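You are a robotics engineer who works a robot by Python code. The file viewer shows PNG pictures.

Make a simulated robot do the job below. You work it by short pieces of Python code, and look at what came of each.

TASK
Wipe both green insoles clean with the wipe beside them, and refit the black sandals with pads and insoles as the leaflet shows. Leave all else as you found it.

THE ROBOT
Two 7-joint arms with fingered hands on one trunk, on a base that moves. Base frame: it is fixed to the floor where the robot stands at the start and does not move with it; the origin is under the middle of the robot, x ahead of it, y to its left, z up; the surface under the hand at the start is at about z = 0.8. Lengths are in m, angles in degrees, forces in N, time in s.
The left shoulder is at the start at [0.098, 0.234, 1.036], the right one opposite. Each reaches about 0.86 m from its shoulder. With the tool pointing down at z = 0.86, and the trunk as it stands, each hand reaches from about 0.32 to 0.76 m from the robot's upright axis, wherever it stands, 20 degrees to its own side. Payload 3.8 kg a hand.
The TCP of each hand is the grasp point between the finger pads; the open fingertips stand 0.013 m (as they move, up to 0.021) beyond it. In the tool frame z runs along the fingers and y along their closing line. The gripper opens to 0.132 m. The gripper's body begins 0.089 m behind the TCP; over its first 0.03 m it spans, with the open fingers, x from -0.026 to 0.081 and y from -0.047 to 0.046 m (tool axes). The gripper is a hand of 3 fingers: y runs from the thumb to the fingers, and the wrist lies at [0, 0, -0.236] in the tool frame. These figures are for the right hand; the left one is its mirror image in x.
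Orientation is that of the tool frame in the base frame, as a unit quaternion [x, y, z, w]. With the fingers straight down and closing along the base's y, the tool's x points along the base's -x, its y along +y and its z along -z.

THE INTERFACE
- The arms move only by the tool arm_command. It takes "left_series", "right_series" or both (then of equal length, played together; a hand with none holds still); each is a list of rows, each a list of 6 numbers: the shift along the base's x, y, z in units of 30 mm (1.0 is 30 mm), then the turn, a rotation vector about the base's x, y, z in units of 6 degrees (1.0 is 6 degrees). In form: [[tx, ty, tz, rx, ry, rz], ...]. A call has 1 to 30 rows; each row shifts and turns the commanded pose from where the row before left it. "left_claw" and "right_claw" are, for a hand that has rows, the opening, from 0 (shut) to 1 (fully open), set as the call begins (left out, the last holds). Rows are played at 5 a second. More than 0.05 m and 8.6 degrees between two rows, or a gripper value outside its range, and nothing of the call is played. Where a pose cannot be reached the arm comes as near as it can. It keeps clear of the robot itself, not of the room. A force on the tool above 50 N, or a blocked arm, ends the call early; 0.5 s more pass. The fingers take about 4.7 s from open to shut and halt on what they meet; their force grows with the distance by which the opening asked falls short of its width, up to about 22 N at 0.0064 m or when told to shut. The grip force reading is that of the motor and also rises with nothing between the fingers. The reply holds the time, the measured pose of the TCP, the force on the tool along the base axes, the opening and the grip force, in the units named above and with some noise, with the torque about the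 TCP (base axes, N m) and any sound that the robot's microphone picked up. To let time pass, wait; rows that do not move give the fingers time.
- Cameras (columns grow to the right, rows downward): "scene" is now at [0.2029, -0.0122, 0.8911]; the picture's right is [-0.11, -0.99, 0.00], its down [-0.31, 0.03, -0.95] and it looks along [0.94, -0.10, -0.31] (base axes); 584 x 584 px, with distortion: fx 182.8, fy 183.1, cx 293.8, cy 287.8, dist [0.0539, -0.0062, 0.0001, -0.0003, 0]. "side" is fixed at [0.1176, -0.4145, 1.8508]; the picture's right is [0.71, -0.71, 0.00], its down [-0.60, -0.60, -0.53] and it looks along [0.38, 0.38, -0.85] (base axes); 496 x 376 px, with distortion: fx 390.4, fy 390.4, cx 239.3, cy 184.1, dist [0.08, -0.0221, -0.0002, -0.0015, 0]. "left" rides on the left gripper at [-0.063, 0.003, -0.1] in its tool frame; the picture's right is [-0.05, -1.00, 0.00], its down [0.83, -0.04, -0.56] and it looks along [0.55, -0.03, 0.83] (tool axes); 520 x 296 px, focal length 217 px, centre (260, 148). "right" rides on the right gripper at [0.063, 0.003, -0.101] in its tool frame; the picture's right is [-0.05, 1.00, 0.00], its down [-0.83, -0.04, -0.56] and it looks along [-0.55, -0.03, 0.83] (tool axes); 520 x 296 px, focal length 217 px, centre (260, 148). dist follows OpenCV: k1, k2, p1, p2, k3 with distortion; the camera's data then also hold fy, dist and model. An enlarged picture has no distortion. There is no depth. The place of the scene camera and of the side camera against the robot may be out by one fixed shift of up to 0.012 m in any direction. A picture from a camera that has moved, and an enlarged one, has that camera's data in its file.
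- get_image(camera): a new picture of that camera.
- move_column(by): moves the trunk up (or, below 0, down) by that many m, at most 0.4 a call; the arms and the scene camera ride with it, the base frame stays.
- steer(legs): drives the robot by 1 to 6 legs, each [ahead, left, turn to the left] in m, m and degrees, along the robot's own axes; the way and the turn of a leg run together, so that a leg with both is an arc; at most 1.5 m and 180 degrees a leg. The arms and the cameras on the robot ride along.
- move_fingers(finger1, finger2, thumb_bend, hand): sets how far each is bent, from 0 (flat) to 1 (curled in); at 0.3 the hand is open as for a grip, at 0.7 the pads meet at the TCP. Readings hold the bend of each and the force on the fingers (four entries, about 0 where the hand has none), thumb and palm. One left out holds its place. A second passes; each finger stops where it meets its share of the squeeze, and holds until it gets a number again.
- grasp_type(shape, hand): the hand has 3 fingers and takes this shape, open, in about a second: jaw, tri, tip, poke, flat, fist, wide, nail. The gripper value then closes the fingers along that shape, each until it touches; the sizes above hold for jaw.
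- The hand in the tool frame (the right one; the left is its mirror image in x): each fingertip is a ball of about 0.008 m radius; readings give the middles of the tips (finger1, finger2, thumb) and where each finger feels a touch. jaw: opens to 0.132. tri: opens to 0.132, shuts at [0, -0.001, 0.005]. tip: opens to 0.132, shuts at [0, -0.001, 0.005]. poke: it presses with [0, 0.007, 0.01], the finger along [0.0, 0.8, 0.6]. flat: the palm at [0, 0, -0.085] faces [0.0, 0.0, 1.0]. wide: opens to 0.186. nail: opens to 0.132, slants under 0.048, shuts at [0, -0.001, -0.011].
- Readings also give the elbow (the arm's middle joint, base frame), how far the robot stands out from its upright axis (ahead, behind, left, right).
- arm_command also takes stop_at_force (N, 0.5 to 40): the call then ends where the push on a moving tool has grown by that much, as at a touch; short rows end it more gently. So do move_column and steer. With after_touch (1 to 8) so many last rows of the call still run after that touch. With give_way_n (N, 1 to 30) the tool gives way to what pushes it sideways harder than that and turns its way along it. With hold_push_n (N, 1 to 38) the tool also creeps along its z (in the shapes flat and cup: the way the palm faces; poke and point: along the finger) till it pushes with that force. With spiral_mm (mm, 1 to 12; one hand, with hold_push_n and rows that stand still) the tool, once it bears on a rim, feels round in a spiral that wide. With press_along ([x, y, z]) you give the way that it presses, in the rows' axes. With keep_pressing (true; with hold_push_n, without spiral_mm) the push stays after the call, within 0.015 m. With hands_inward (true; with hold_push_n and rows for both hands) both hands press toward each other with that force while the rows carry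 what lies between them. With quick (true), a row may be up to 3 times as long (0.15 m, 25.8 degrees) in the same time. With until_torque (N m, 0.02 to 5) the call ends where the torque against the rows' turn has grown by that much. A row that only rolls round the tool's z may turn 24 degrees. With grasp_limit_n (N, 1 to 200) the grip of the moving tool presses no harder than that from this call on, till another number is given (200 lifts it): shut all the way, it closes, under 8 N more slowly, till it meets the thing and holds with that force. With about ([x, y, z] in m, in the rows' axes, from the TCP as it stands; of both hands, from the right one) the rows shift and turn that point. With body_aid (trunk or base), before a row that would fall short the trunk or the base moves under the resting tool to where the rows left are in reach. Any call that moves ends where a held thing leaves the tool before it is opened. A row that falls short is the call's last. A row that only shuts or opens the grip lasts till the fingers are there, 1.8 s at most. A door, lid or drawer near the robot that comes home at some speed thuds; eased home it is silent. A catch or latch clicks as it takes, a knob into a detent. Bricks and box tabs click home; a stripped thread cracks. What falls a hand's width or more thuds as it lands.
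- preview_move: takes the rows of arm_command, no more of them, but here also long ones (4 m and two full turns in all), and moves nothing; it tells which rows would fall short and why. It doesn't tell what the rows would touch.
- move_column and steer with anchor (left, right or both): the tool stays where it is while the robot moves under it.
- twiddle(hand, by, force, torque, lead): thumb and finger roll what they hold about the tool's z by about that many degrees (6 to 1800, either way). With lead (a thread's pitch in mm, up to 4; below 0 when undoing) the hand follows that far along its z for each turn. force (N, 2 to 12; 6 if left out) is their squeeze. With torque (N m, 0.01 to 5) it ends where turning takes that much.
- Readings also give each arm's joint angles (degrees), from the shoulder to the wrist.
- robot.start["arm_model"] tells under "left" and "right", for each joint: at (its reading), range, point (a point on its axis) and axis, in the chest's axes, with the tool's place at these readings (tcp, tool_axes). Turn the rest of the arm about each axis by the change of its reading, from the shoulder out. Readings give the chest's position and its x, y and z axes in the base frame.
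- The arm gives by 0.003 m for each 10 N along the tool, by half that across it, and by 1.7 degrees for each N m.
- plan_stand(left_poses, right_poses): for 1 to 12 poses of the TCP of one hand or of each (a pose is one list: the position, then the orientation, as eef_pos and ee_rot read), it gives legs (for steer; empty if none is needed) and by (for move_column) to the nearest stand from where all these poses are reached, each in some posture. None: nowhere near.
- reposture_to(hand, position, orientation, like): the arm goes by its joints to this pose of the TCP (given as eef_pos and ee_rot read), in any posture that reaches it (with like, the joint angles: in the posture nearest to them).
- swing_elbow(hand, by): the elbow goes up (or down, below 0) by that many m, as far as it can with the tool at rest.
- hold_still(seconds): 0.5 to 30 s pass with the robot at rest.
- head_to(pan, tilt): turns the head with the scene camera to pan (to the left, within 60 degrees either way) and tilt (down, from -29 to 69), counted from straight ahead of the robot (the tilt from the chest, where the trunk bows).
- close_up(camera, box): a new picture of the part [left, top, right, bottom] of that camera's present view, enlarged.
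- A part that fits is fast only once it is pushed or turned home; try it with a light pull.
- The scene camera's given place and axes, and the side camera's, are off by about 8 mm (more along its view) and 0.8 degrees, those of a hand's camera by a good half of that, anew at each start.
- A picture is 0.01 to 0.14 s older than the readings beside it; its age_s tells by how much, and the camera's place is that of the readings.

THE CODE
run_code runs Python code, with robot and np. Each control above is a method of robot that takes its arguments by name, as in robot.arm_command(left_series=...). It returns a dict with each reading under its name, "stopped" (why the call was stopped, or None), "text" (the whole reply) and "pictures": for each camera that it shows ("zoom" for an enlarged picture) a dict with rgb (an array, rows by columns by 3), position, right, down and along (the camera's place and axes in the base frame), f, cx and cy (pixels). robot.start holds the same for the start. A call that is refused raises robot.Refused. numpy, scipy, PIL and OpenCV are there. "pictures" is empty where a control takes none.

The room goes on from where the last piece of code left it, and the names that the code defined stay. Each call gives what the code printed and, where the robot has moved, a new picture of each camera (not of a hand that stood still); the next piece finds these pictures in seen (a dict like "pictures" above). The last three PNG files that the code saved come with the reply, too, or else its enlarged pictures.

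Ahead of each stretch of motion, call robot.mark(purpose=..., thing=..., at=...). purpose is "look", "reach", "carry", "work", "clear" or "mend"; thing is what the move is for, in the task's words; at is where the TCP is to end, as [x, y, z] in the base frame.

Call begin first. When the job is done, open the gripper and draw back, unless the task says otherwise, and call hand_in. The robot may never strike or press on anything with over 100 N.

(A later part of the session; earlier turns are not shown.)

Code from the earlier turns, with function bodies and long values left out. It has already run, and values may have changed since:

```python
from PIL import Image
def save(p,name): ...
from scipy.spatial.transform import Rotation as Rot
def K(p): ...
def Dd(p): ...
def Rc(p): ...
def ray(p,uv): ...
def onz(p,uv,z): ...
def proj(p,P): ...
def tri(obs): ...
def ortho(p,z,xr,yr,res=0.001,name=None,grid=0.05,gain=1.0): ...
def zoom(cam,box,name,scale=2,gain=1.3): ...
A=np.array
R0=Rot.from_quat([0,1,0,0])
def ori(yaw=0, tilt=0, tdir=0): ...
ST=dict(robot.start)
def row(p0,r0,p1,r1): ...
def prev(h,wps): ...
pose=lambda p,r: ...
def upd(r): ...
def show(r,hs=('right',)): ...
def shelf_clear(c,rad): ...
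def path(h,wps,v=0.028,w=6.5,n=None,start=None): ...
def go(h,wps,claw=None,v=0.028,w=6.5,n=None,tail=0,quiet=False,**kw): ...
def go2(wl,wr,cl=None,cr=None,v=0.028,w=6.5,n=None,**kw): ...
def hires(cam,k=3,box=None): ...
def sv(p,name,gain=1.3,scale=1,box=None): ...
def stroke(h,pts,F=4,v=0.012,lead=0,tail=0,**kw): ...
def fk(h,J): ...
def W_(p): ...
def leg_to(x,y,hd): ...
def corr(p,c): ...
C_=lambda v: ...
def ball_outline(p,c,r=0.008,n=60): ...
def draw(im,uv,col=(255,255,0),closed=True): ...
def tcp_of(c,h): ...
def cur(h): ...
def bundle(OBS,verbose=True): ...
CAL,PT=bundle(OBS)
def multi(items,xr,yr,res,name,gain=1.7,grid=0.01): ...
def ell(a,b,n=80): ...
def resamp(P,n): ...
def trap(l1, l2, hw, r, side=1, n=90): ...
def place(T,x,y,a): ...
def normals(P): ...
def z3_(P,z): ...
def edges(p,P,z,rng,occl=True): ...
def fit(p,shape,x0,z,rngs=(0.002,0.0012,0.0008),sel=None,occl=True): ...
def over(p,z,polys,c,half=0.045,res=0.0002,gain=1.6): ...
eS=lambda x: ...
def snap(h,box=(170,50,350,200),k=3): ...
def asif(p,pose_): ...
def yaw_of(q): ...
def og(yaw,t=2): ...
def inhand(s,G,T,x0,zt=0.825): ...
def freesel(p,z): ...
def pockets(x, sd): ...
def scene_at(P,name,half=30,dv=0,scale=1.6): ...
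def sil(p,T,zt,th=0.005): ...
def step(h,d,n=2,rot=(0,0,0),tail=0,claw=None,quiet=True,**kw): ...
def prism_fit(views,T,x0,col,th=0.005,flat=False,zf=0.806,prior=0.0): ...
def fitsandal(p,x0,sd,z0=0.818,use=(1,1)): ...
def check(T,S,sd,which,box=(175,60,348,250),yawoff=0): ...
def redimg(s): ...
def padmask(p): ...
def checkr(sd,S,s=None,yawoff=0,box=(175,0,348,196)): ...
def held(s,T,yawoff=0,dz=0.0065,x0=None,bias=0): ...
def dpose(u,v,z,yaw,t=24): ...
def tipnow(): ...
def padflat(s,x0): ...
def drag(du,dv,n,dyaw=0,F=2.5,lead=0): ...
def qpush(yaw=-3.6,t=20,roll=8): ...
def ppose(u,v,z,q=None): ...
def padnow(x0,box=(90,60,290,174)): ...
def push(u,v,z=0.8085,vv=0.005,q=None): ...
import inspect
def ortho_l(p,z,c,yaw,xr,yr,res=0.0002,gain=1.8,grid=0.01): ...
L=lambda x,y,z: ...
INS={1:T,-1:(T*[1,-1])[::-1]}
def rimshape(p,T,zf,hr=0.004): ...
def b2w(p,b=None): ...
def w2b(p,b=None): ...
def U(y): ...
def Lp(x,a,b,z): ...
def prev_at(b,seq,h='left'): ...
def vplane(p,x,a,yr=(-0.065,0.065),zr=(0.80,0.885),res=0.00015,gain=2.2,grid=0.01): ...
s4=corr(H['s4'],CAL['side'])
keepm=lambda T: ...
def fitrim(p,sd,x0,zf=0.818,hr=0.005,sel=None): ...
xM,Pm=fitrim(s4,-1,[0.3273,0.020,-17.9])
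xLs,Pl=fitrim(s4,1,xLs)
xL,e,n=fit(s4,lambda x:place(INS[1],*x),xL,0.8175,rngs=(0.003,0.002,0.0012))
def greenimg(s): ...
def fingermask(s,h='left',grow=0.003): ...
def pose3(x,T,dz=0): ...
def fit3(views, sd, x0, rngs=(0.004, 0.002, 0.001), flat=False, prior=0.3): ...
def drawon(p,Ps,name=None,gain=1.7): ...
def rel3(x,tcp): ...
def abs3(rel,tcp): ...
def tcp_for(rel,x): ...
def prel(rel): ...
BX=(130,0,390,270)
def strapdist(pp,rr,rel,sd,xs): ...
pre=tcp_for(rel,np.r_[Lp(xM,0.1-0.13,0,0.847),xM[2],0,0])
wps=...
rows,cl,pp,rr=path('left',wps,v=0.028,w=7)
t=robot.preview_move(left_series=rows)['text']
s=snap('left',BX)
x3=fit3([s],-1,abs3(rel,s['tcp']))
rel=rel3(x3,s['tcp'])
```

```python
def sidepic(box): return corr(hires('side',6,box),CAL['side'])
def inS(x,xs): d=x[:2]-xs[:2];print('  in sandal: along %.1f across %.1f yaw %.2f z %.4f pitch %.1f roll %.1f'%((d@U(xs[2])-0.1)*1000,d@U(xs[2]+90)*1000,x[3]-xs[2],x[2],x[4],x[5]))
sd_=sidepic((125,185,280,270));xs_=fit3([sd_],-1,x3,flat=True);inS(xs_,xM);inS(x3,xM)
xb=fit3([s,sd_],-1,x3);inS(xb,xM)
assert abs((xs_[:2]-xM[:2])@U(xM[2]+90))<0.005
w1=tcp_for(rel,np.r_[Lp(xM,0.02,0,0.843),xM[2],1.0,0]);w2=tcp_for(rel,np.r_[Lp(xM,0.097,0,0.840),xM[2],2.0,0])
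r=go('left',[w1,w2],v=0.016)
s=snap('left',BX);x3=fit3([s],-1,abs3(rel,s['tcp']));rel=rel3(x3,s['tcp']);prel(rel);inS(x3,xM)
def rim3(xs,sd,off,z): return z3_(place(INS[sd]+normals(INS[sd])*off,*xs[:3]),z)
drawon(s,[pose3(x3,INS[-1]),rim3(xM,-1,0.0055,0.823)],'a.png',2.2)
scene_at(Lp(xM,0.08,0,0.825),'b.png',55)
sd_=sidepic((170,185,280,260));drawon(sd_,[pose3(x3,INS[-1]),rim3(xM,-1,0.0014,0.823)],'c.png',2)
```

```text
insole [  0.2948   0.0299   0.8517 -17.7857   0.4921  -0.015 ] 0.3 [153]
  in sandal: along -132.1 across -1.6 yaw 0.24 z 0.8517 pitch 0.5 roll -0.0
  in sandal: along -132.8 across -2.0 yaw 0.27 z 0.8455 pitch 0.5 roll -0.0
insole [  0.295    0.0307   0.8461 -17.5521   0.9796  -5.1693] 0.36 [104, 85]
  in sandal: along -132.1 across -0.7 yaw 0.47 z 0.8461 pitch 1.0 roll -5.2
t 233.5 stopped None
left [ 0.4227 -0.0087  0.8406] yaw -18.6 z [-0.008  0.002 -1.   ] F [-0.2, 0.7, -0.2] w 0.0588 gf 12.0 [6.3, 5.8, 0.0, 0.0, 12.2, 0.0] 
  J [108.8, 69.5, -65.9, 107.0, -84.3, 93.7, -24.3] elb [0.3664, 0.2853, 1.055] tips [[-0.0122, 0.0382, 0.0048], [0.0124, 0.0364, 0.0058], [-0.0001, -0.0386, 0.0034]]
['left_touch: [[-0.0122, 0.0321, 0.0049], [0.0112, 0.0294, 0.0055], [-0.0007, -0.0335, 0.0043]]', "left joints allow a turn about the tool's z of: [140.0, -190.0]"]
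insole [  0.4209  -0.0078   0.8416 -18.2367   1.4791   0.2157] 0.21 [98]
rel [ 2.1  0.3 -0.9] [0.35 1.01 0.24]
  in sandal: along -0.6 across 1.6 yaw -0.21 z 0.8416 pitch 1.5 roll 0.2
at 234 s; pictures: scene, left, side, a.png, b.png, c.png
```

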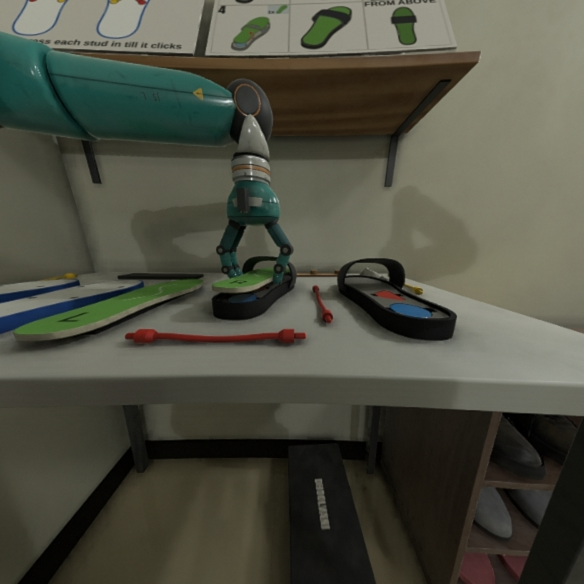

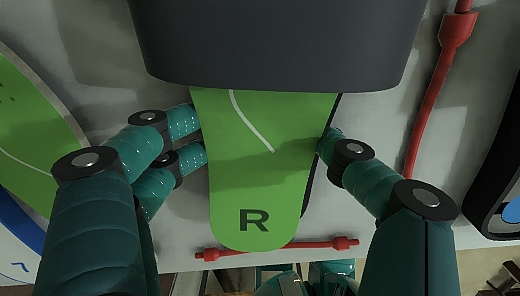

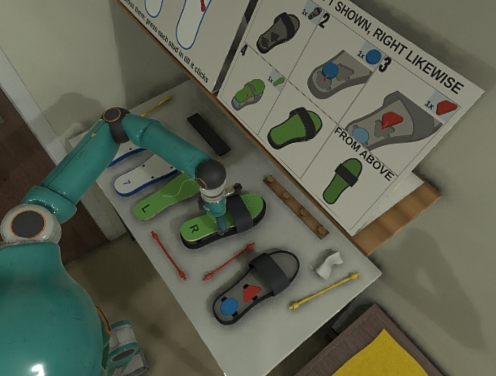

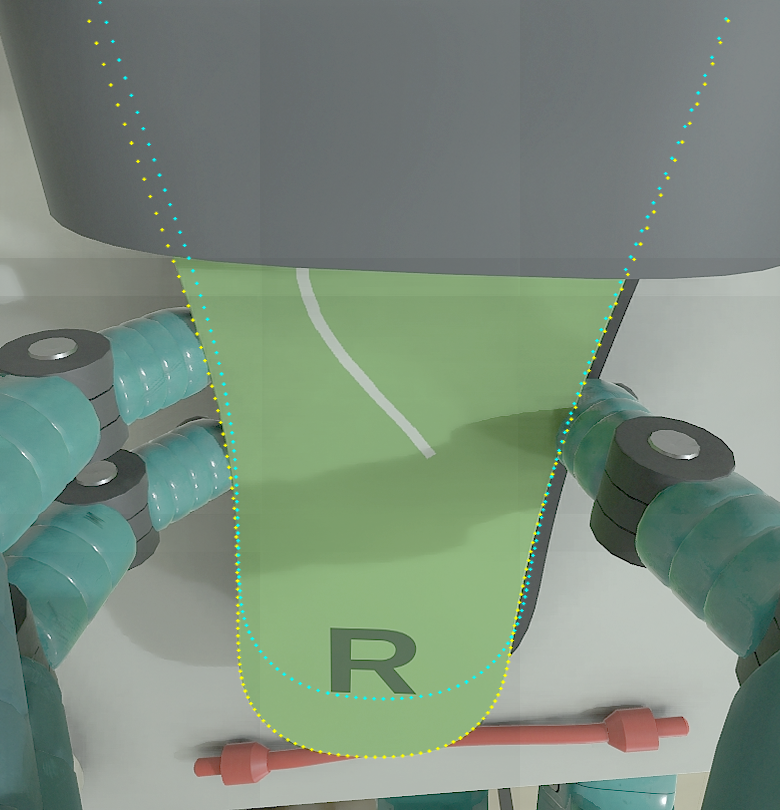

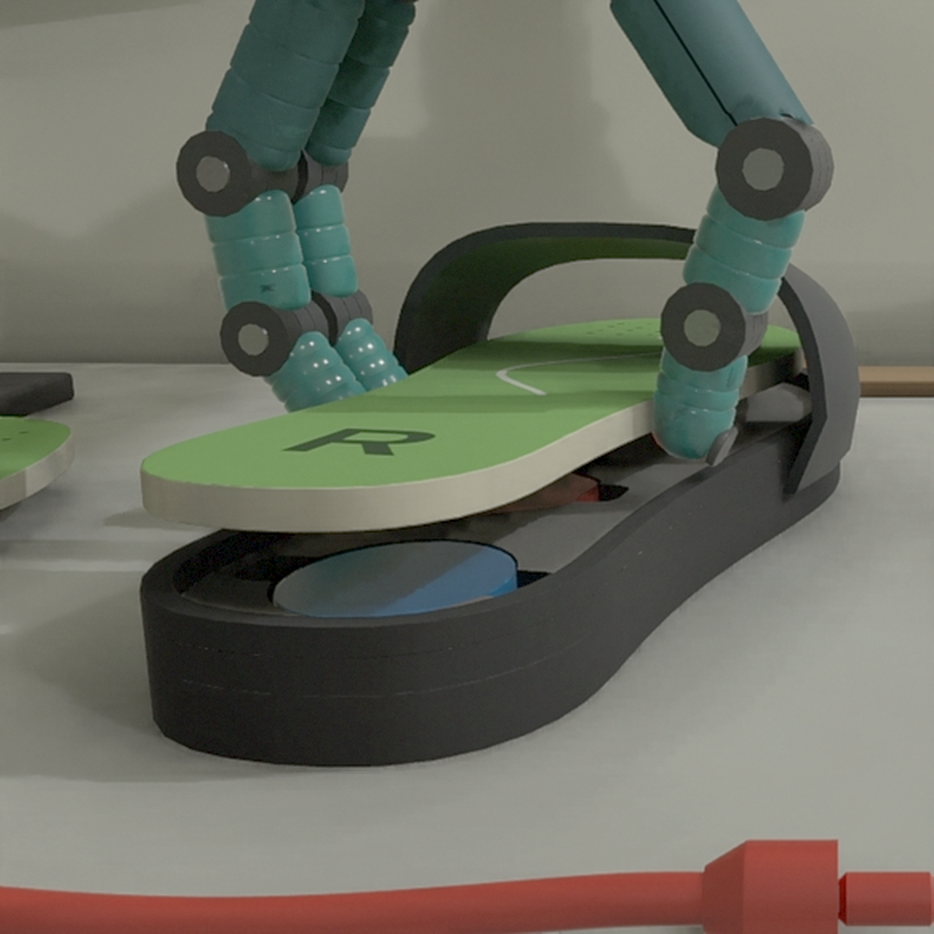

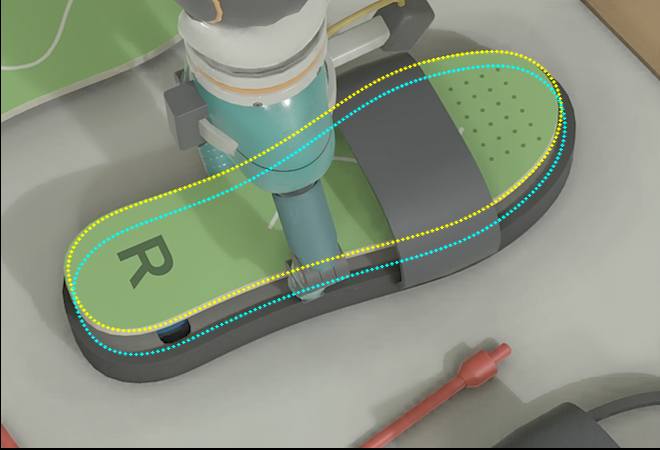

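```python
src=inspect.getsource(fit3).replace('def fit3(views,sd,x0,rngs=(0.004,0.002,0.001),flat=False,prior=0.3)','def fit3(views,sd,x0,rngs=(0.004,0.002,0.001),flat=False,prior=0.3,zw=100)').replace('(y[2]-x0[2])*100]','(y[2]-x0[2])*zw]');exec(src)
xs_=fit3([sd_],-1,x3,flat=True,zw=1e5);inS(xs_,xM)
# outer rim offset from the side picture (far side)
for sd,xs in((-1,xM),(1,xLs)):
    T=INS[sd];k=(T[:,1]>0.02)&(T[:,0]<0.13)
    print(fit(s4,lambda y:place(T+normals(T)*y[0],*xs[:3]),[0.006],0.823,rngs=(0.002,0.001),sel=lambda P,N:k))
T=INS[-1];k=(T[:,1]<-0.02)&(((T[:,0]>0.035)&(T[:,0]<0.07))|((T[:,0]>0.105)&(T[:,0]<0.122)))
print(fit(s,lambda y:place(T+normals(T)*y[0],*xM[:3]),[0.008],0.823,rngs=(0.0015,0.001),sel=lambda P,N:k))
def scenepic(P,h=49):
    uv=proj(robot.get_image(camera='scene')['pictures']['scene'],P)[0]
    return robot.close_up(camera='scene',box=[int(uv[0]-h),int(uv[1]-h),int(uv[0]+h),int(uv[1]+h)])['pictures']['zoom']
cM=scenepic(Lp(xM,0.08,0,0.825),52);cL=scenepic(Lp(xLs,0.08,0,0.825),68);cI=scenepic(Lp(xL,0.1,0,0.817),100)
Image.fromarray(np.hstack([drawon(cM,[pose3(xs_,INS[-1]),rim3(xM,-1,0.0065,0.823),rim3(xM,-1,0.0065,0.80)],gain=2.2),drawon(cL,[rim3(xLs,1,0.0014,0.823),rim3(xLs,1,0.0065,0.823),rim3(xLs,1,0.0065,0.80)],gain=2.2)])).resize((1752,876),Image.LANCZOS).save('a.png')
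```

```text
insole [  0.42    -0.0059   0.8416 -18.3742   1.478    0.2159] 0.19 [111]
  in sandal: along -2.0 across 3.2 yaw -0.35 z 0.8416 pitch 1.5 roll 0.2
(array([0.0062]), 0.09377290543939551, 52)
(array([0.0062]), 0.10753994593811235, 51)
(array([0.0088]), 0.058902289638840664, 21)
at 234 s; pictures: a.png
```

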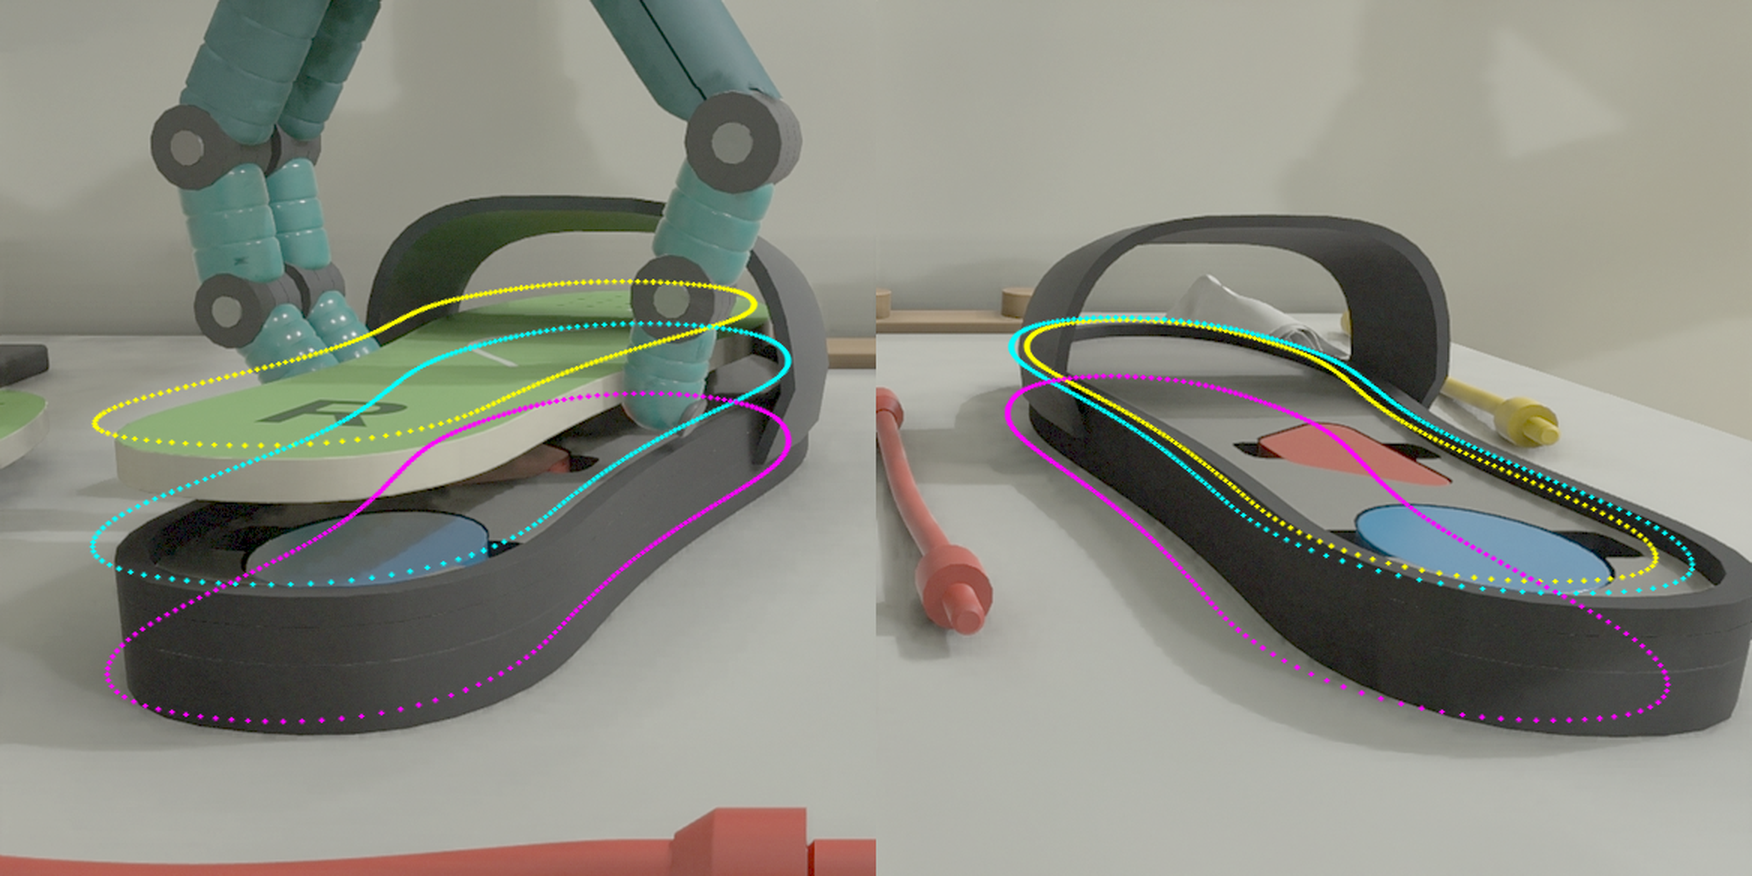

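```python
def nudge(xs,al,ac,dz,dyaw=0,dpitch=0,n=3,**kw):
    d=np.r_[(al*U(xs[2])+ac*U(xs[2]+90)),dz]/1000;rot=np.r_[dpitch*U(xs[2]+90),dyaw]
    return step('left',d,n=n,rot=rot,**kw)
def look(sd,xs,box,nm=('a.png','b.png','c.png')):
    global rel
    s=snap('left',BX);x3=fit3([s],sd,abs3(rel,s['tcp']));rel=rel3(x3,s['tcp']);prel(rel);inS(x3,xs)
    p=sidepic(box);y=fit3([p],sd,x3,flat=True,zw=1e5);inS(y,xs)
    T=INS[sd]
    for sg in(-1,1):
        k=(T[:,1]*sg>0.02)&(((T[:,0]>0.04)&(T[:,0]<0.062))|((T[:,0]>0.118)&(T[:,0]<0.124)))
        o=fit(s,lambda y:place(T+normals(T)*y[0],*xs[:3]),[0.0068],0.823,rngs=(0.002,0.001),sel=lambda P,N:k);print('  outer rim side',sg,o)
    drawon(s,[pose3(x3,T),rim3(xs,sd,0.0062,0.823)],nm[0],2.2)
    scene_at(Lp(xs,0.07,0,0.825),nm[1],55 if sd<0 else 70)
    Image.fromarray(drawon(p,[],gain=2)).resize((p['rgb'].shape[1]*2,p['rgb'].shape[0]*2),Image.LANCZOS).save(nm[2]);return s,p,x3,y
r=nudge(xM,2.6,-3.6,-3.0,0.35,2.6)
s,p,x3,y=look(-1,xM,(170,185,280,260))
```

```text
t 234.4 None [ 0.4223 -0.0116  0.837 ] F [-0.1, 0.0, -0.4] w 0.0588 [7.2, 5.8, 0.0, 0.1, 12.3, 0.0]
insole [  0.4207  -0.0109   0.8378 -18.0283   3.0973  -0.0868] 0.22 [91]
rel [ 1.8  0.2 -0.7] [ 0.25 -0.22  0.05]
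  in sandal: along 0.3 across -1.3 yaw -0.01 z 0.8378 pitch 3.1 roll -0.1
insole [  0.4218  -0.009    0.8378 -17.6556   3.0963  -0.0862] 0.24 [91]
  in sandal: along 0.7 across 0.8 yaw 0.37 z 0.8378 pitch 3.1 roll -0.1
  outer rim side -1 (array([0.0071]), 0.061773238938553576, 12)
  outer rim side 1 (array([0.0075]), 0.24082153786793076, 11)
at 234 s; pictures: scene, left, side, a.png, b.png, c.png
```

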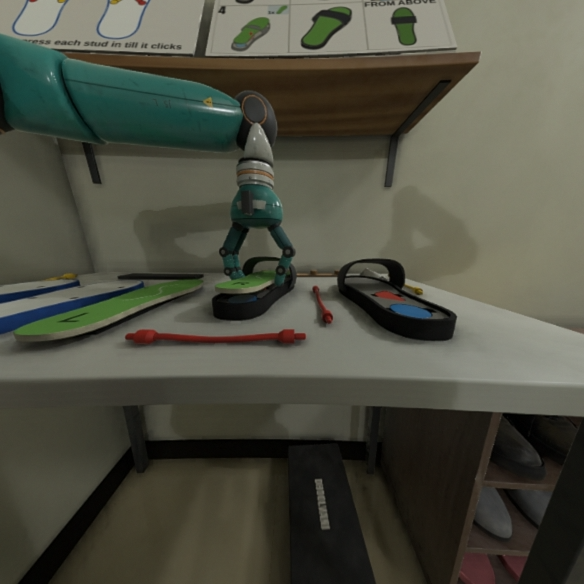

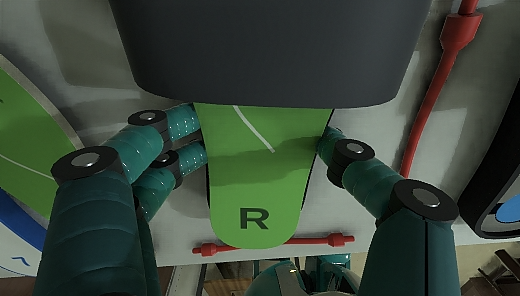

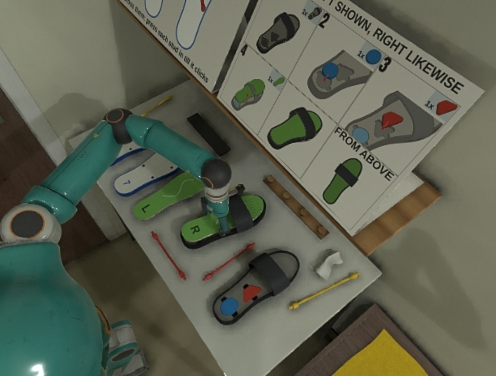

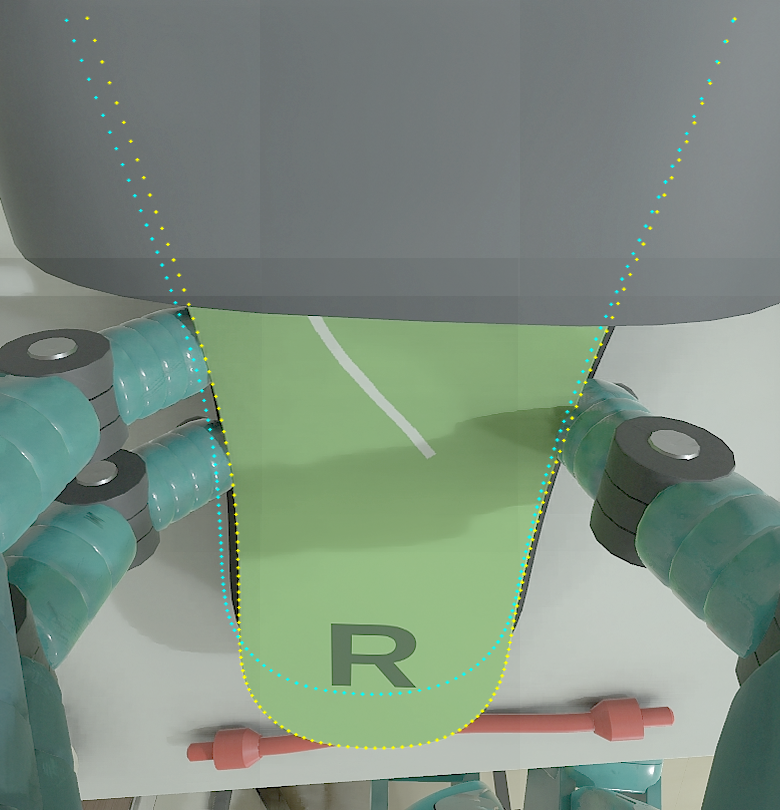

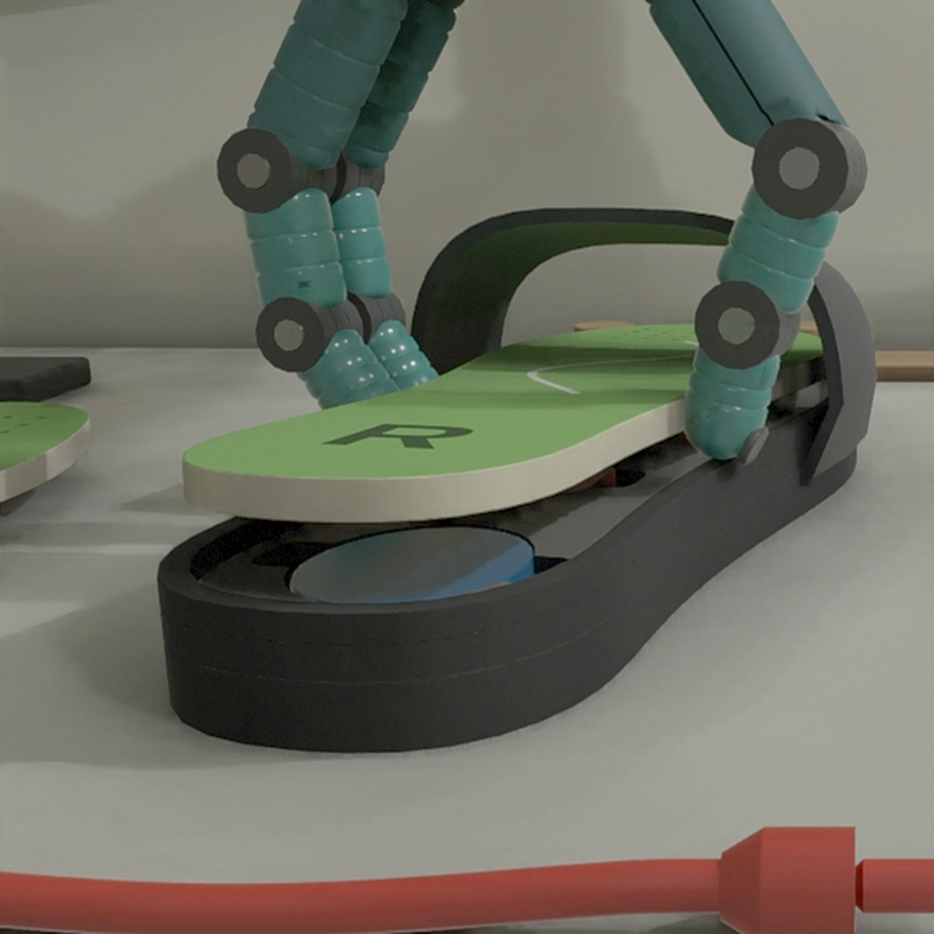

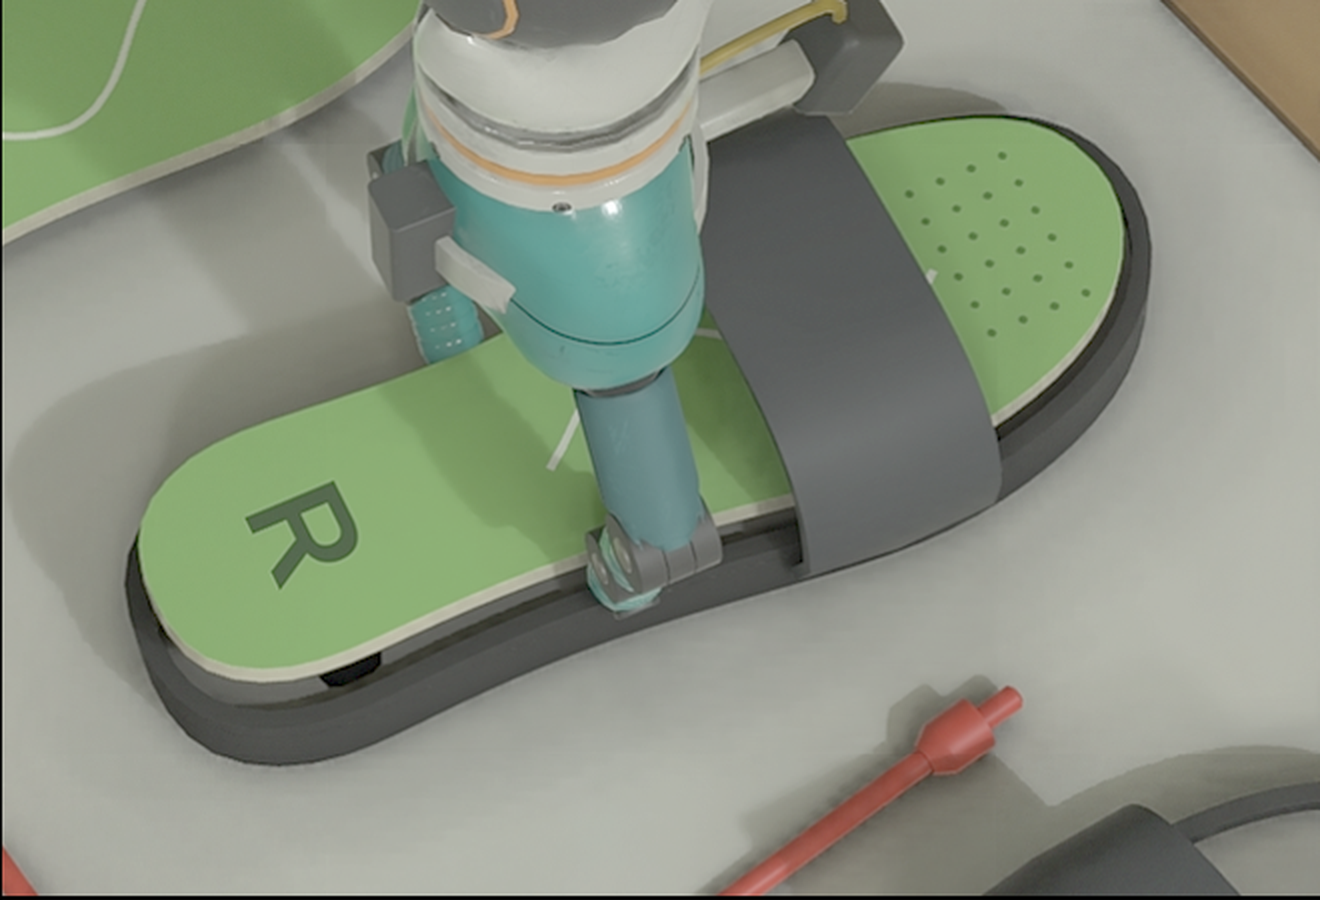

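```python
r=nudge(xM,-0.5,-0.5,-0.5,-0.5,0.0,n=2)
s,p,x3,y=look(-1,xM,(170,185,280,260))
```

```text
t 235.0 None [ 0.4224 -0.0118  0.8372] F [-0.1, 2.1, 3.2] w 0.0592 [9.0, 6.5, 0.0, 0.0, 11.4, 0.1]
insole [  0.4209  -0.0108   0.838  -18.2066   4.2886   0.2363] 0.25 [91]
rel [ 1.8  0.5 -0.7] [ 0.28  1.09 -0.01]
  in sandal: along 0.4 across -1.2 yaw -0.18 z 0.8380 pitch 4.3 roll 0.2
insole [  0.4212  -0.0094   0.838  -17.7167   4.2855   0.2372] 0.49 [99]
  in sandal: along 0.3 across 0.2 yaw 0.31 z 0.8380 pitch 4.3 roll 0.2
  outer rim side -1 (array([0.0069]), 0.04999999999582547, 12)
  outer rim side 1 (array([0.0052]), 0.07173193661311764, 11)
at 235 s; pictures: scene, side, a.png, b.png, c.png
```

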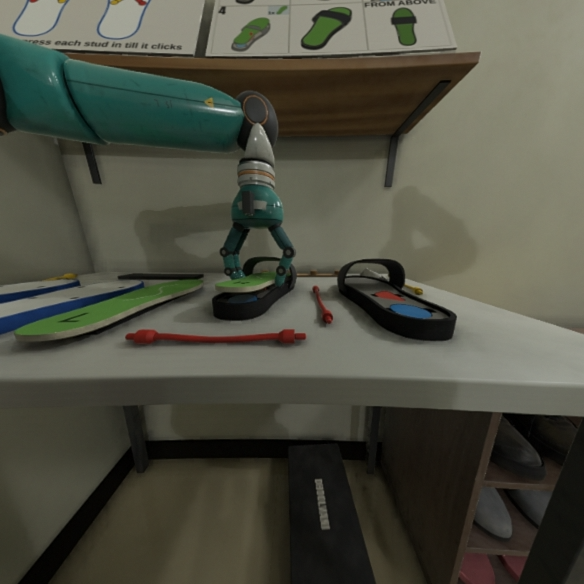

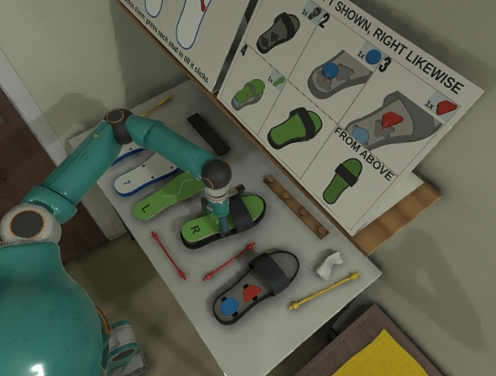

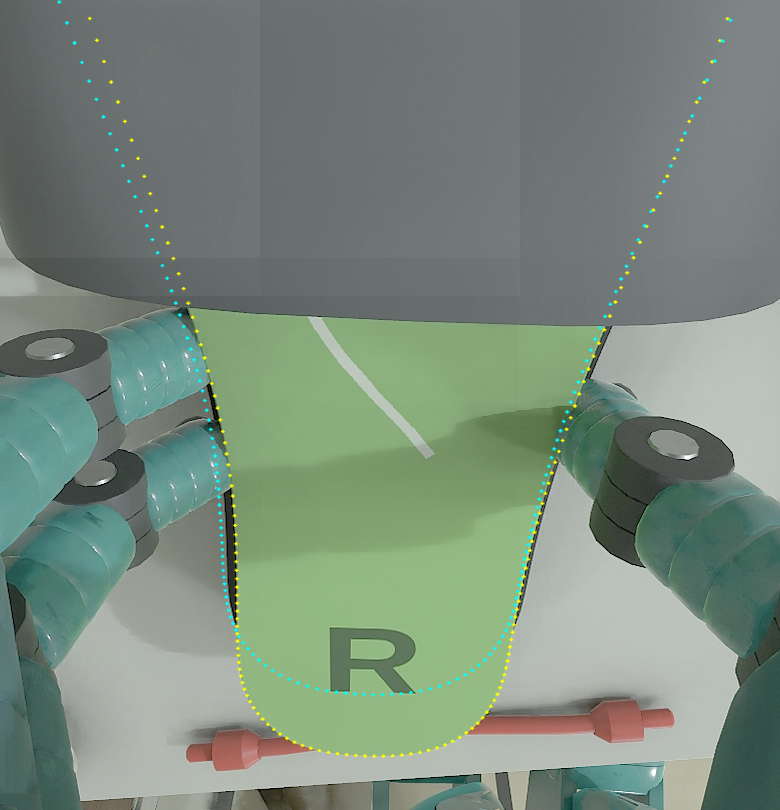

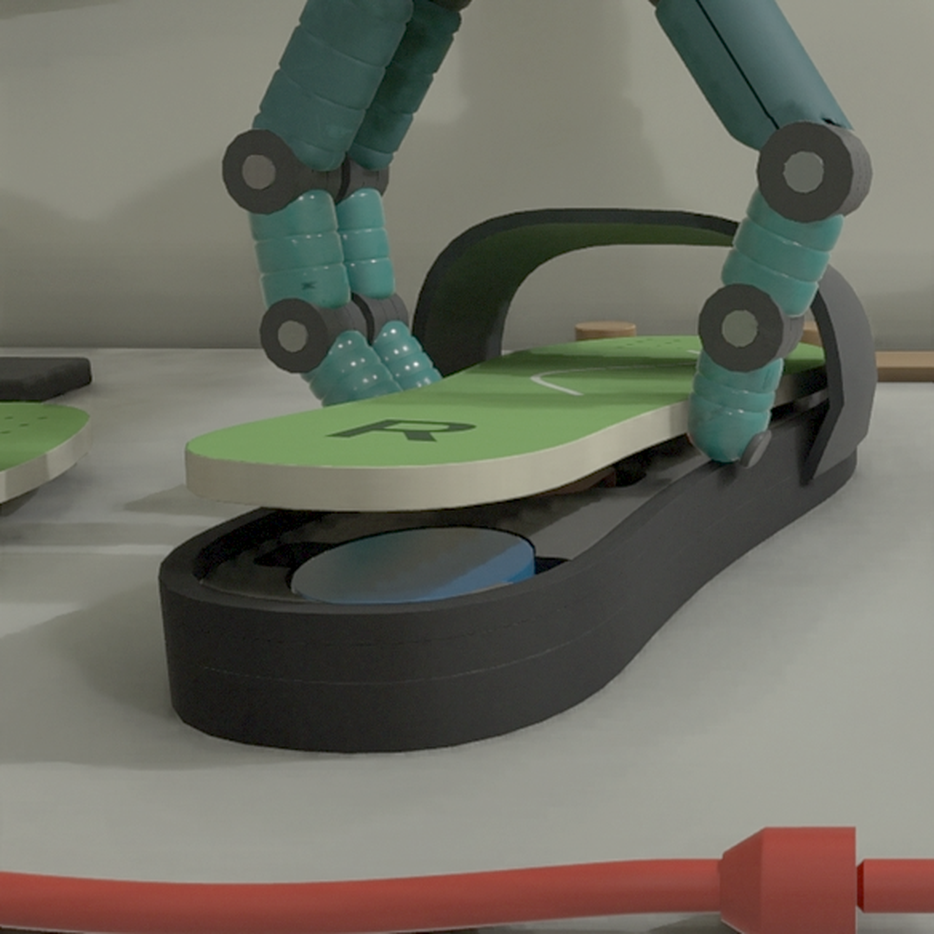

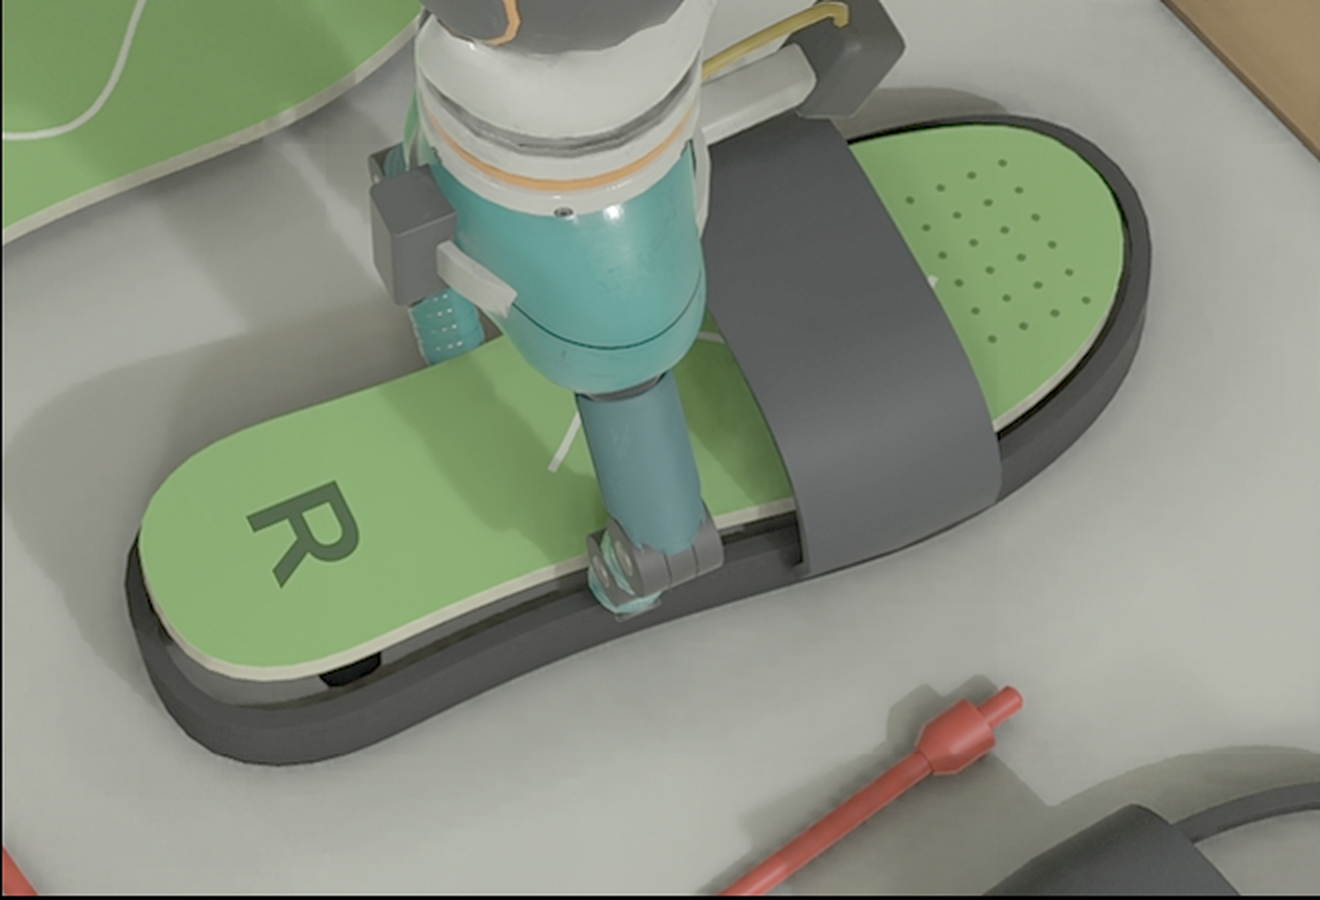

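```python
r=nudge(xM,0,0.3,0.8,n=1,tail=2,claw=0.58)
s=snap('left',BX);x3=fit3([s],-1,np.r_[Lp(xM,0.1,0,0.826),xM[2],0,0]);inS(x3,xM)
p=sidepic((170,185,280,260));y=fit3([p],-1,x3,flat=True,zw=1e5);inS(y,xM)
drawon(s,[],'a.png',2.2);scene_at(Lp(xM,0.07,0,0.825),'b.png',55)
Image.fromarray(drawon(p,[],gain=2)).resize((1320,900),Image.LANCZOS).save('c.png')
```

```text
t 236.6 None [ 0.4223 -0.0121  0.8371] F [-0.6, 0.6, 0.7] w 0.0758 [0.0, 0.1, 0.0, 0.1, 0.1, 0.0]
insole [  0.4193  -0.0109   0.826  -18.5263   0.1298   0.2652] 0.21 [112]
  in sandal: along -1.0 across -1.8 yaw -0.50 z 0.8260 pitch 0.1 roll 0.3
insole [  0.4202  -0.01     0.826  -18.422    0.1293   0.2663] 0.29 [85]
  in sandal: along -0.5 across -0.7 yaw -0.40 z 0.8260 pitch 0.1 roll 0.3
at 237 s; pictures: scene, left, side, a.png, b.png, c.png
```

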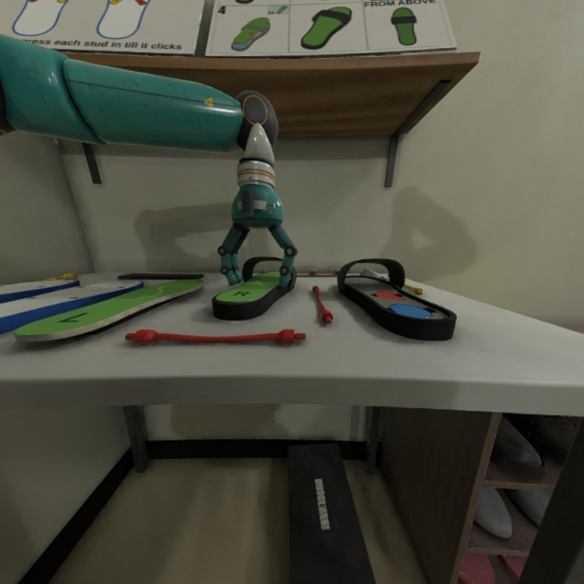

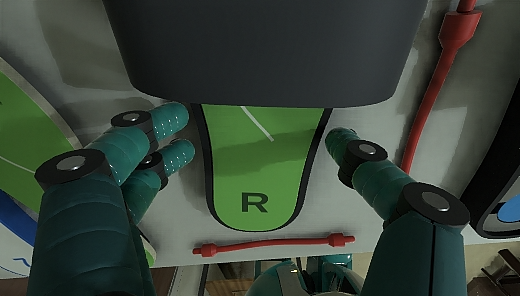

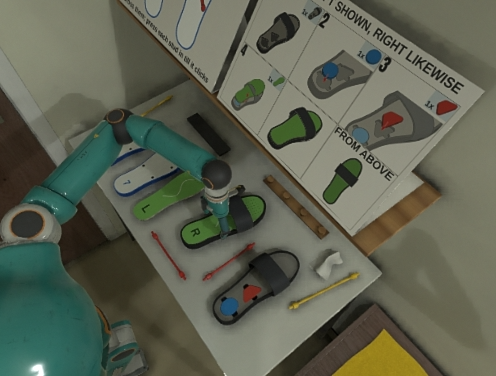

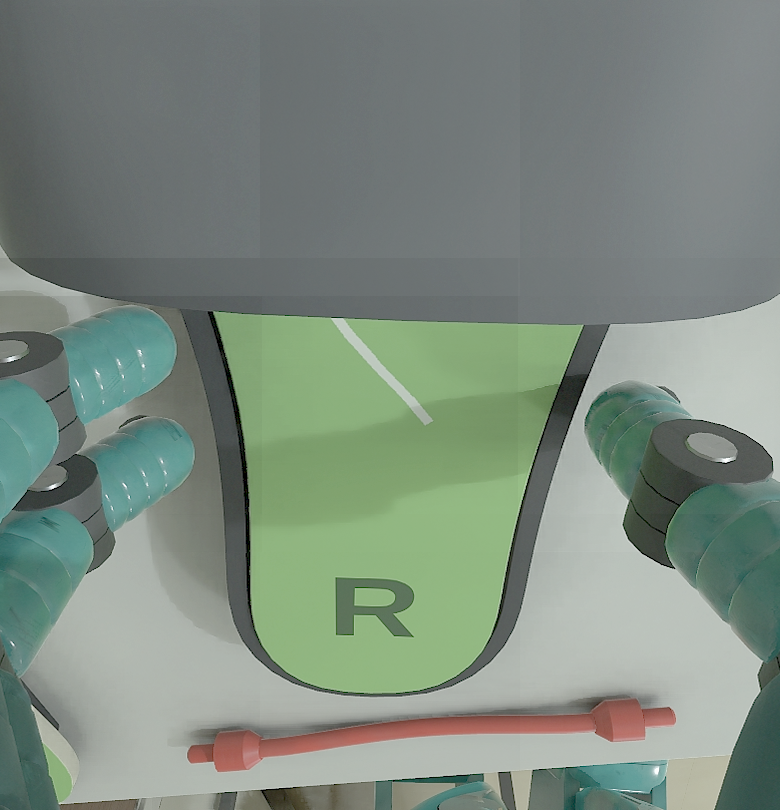

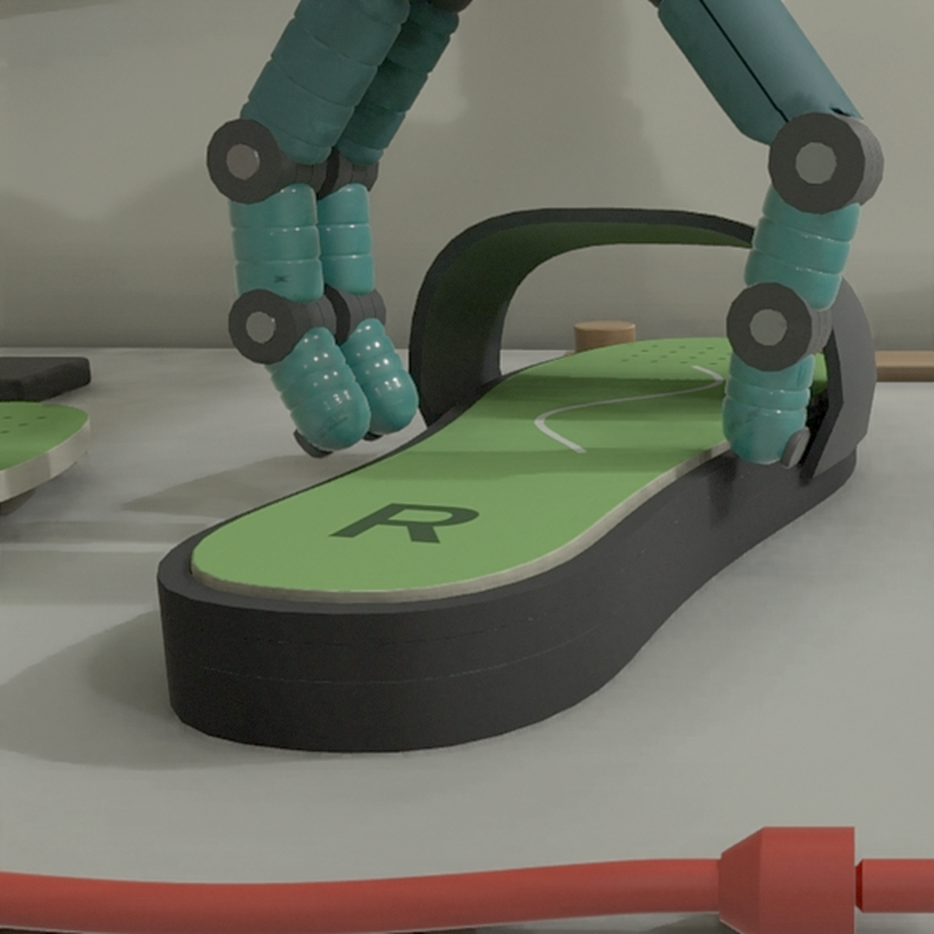

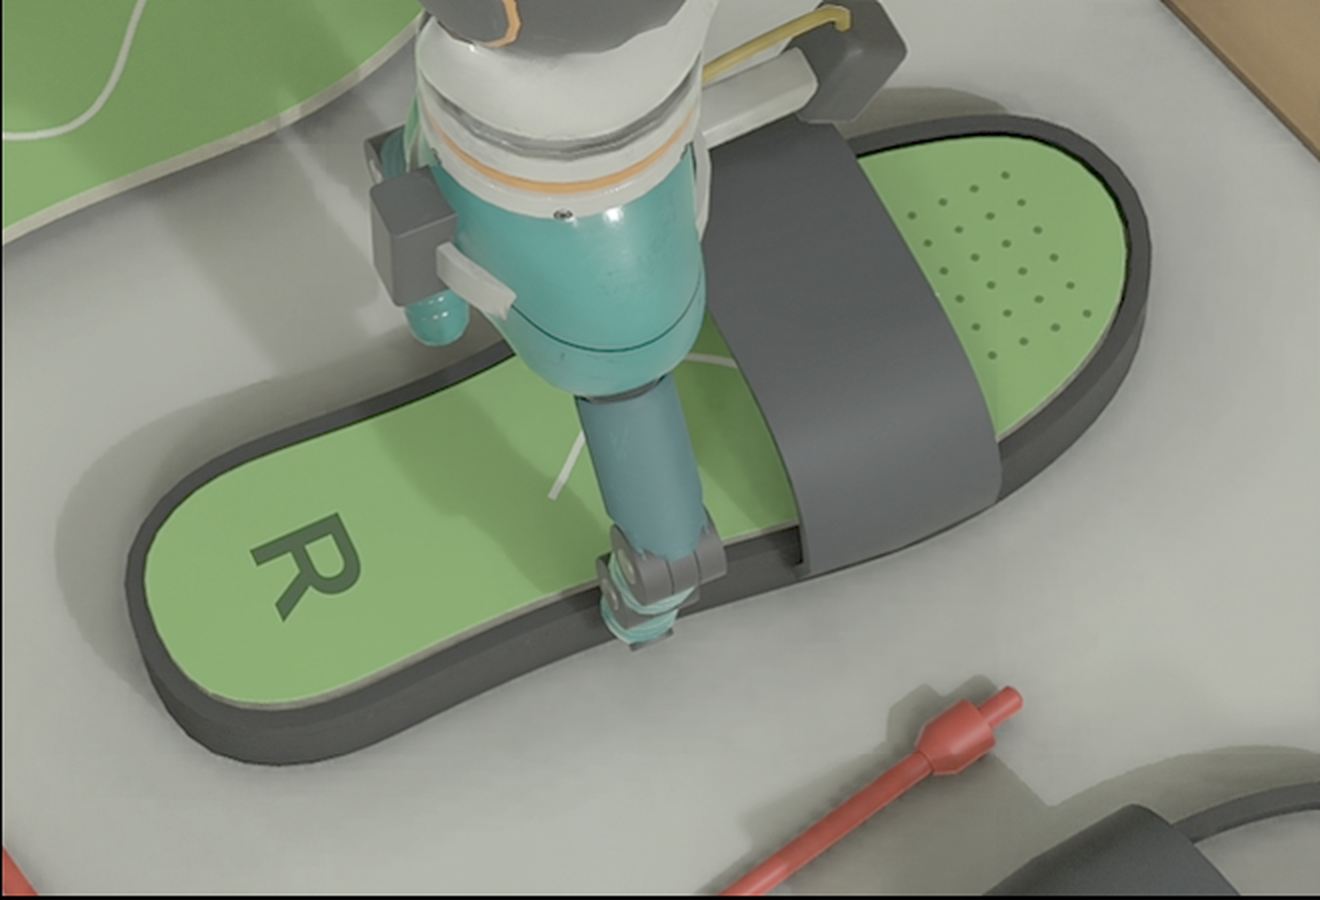

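```python
q=ori(xL[2]);pg=Lp(xL,0.102,0.0012,0.8175)
robot.mark(purpose='reach',thing='green insole L',at=[float(a) for a in pg])
p0,q0=cur('left')
wps=[(p0+[-0.006,0.003,0.018],ori(-17,1.5,163)),([0.395,0.075,0.868],ori(-12)),(pg+[0.001,-0.008,0.04],q),(pg+[0,0,0.02],q),(pg,q)]
r=go('left',wps,claw=0.63,v=0.018)
s=snap('left',BX);x3=fit3([s],1,np.r_[Lp(xL,0.1,0,0.8175),xL[2],0,0]);rel=rel3(x3,s['tcp']);prel(rel);drawon(s,[pose3(x3,INS[1])],'a.png')
scene_at(Lp(xL,0.1,0,0.82),'b.png',60)
```

```text
t 240.3 stopped None
left [0.3724 0.1657 0.817 ] yaw -8.2 z [ 0.    -0.001 -1.   ] F [0.0, -0.2, -0.6] w 0.0811 gf 0.1 [0.1, 0.1, 0.0, 0.0, 0.0, 0.0] 
  J [94.5, 104.7, -64.3, 129.3, -80.6, 79.7, -27.4] elb [0.252, 0.4349, 1.1029] tips [[-0.0118, 0.0488, 0.0051], [0.012, 0.049, 0.0049], [0.0001, -0.0519, 0.0038]]
["left joints allow a turn about the tool's z of: [140.0, -200.0]"]
insole [ 0.3707  0.1637  0.8167 -7.8692 -0.1297  0.0433] 0.24 [152]
rel [ 1.4 -2.2  0.3] [ 0.29 -0.1   0.12]
at 240 s; pictures: scene, left, side, a.png, b.png
```

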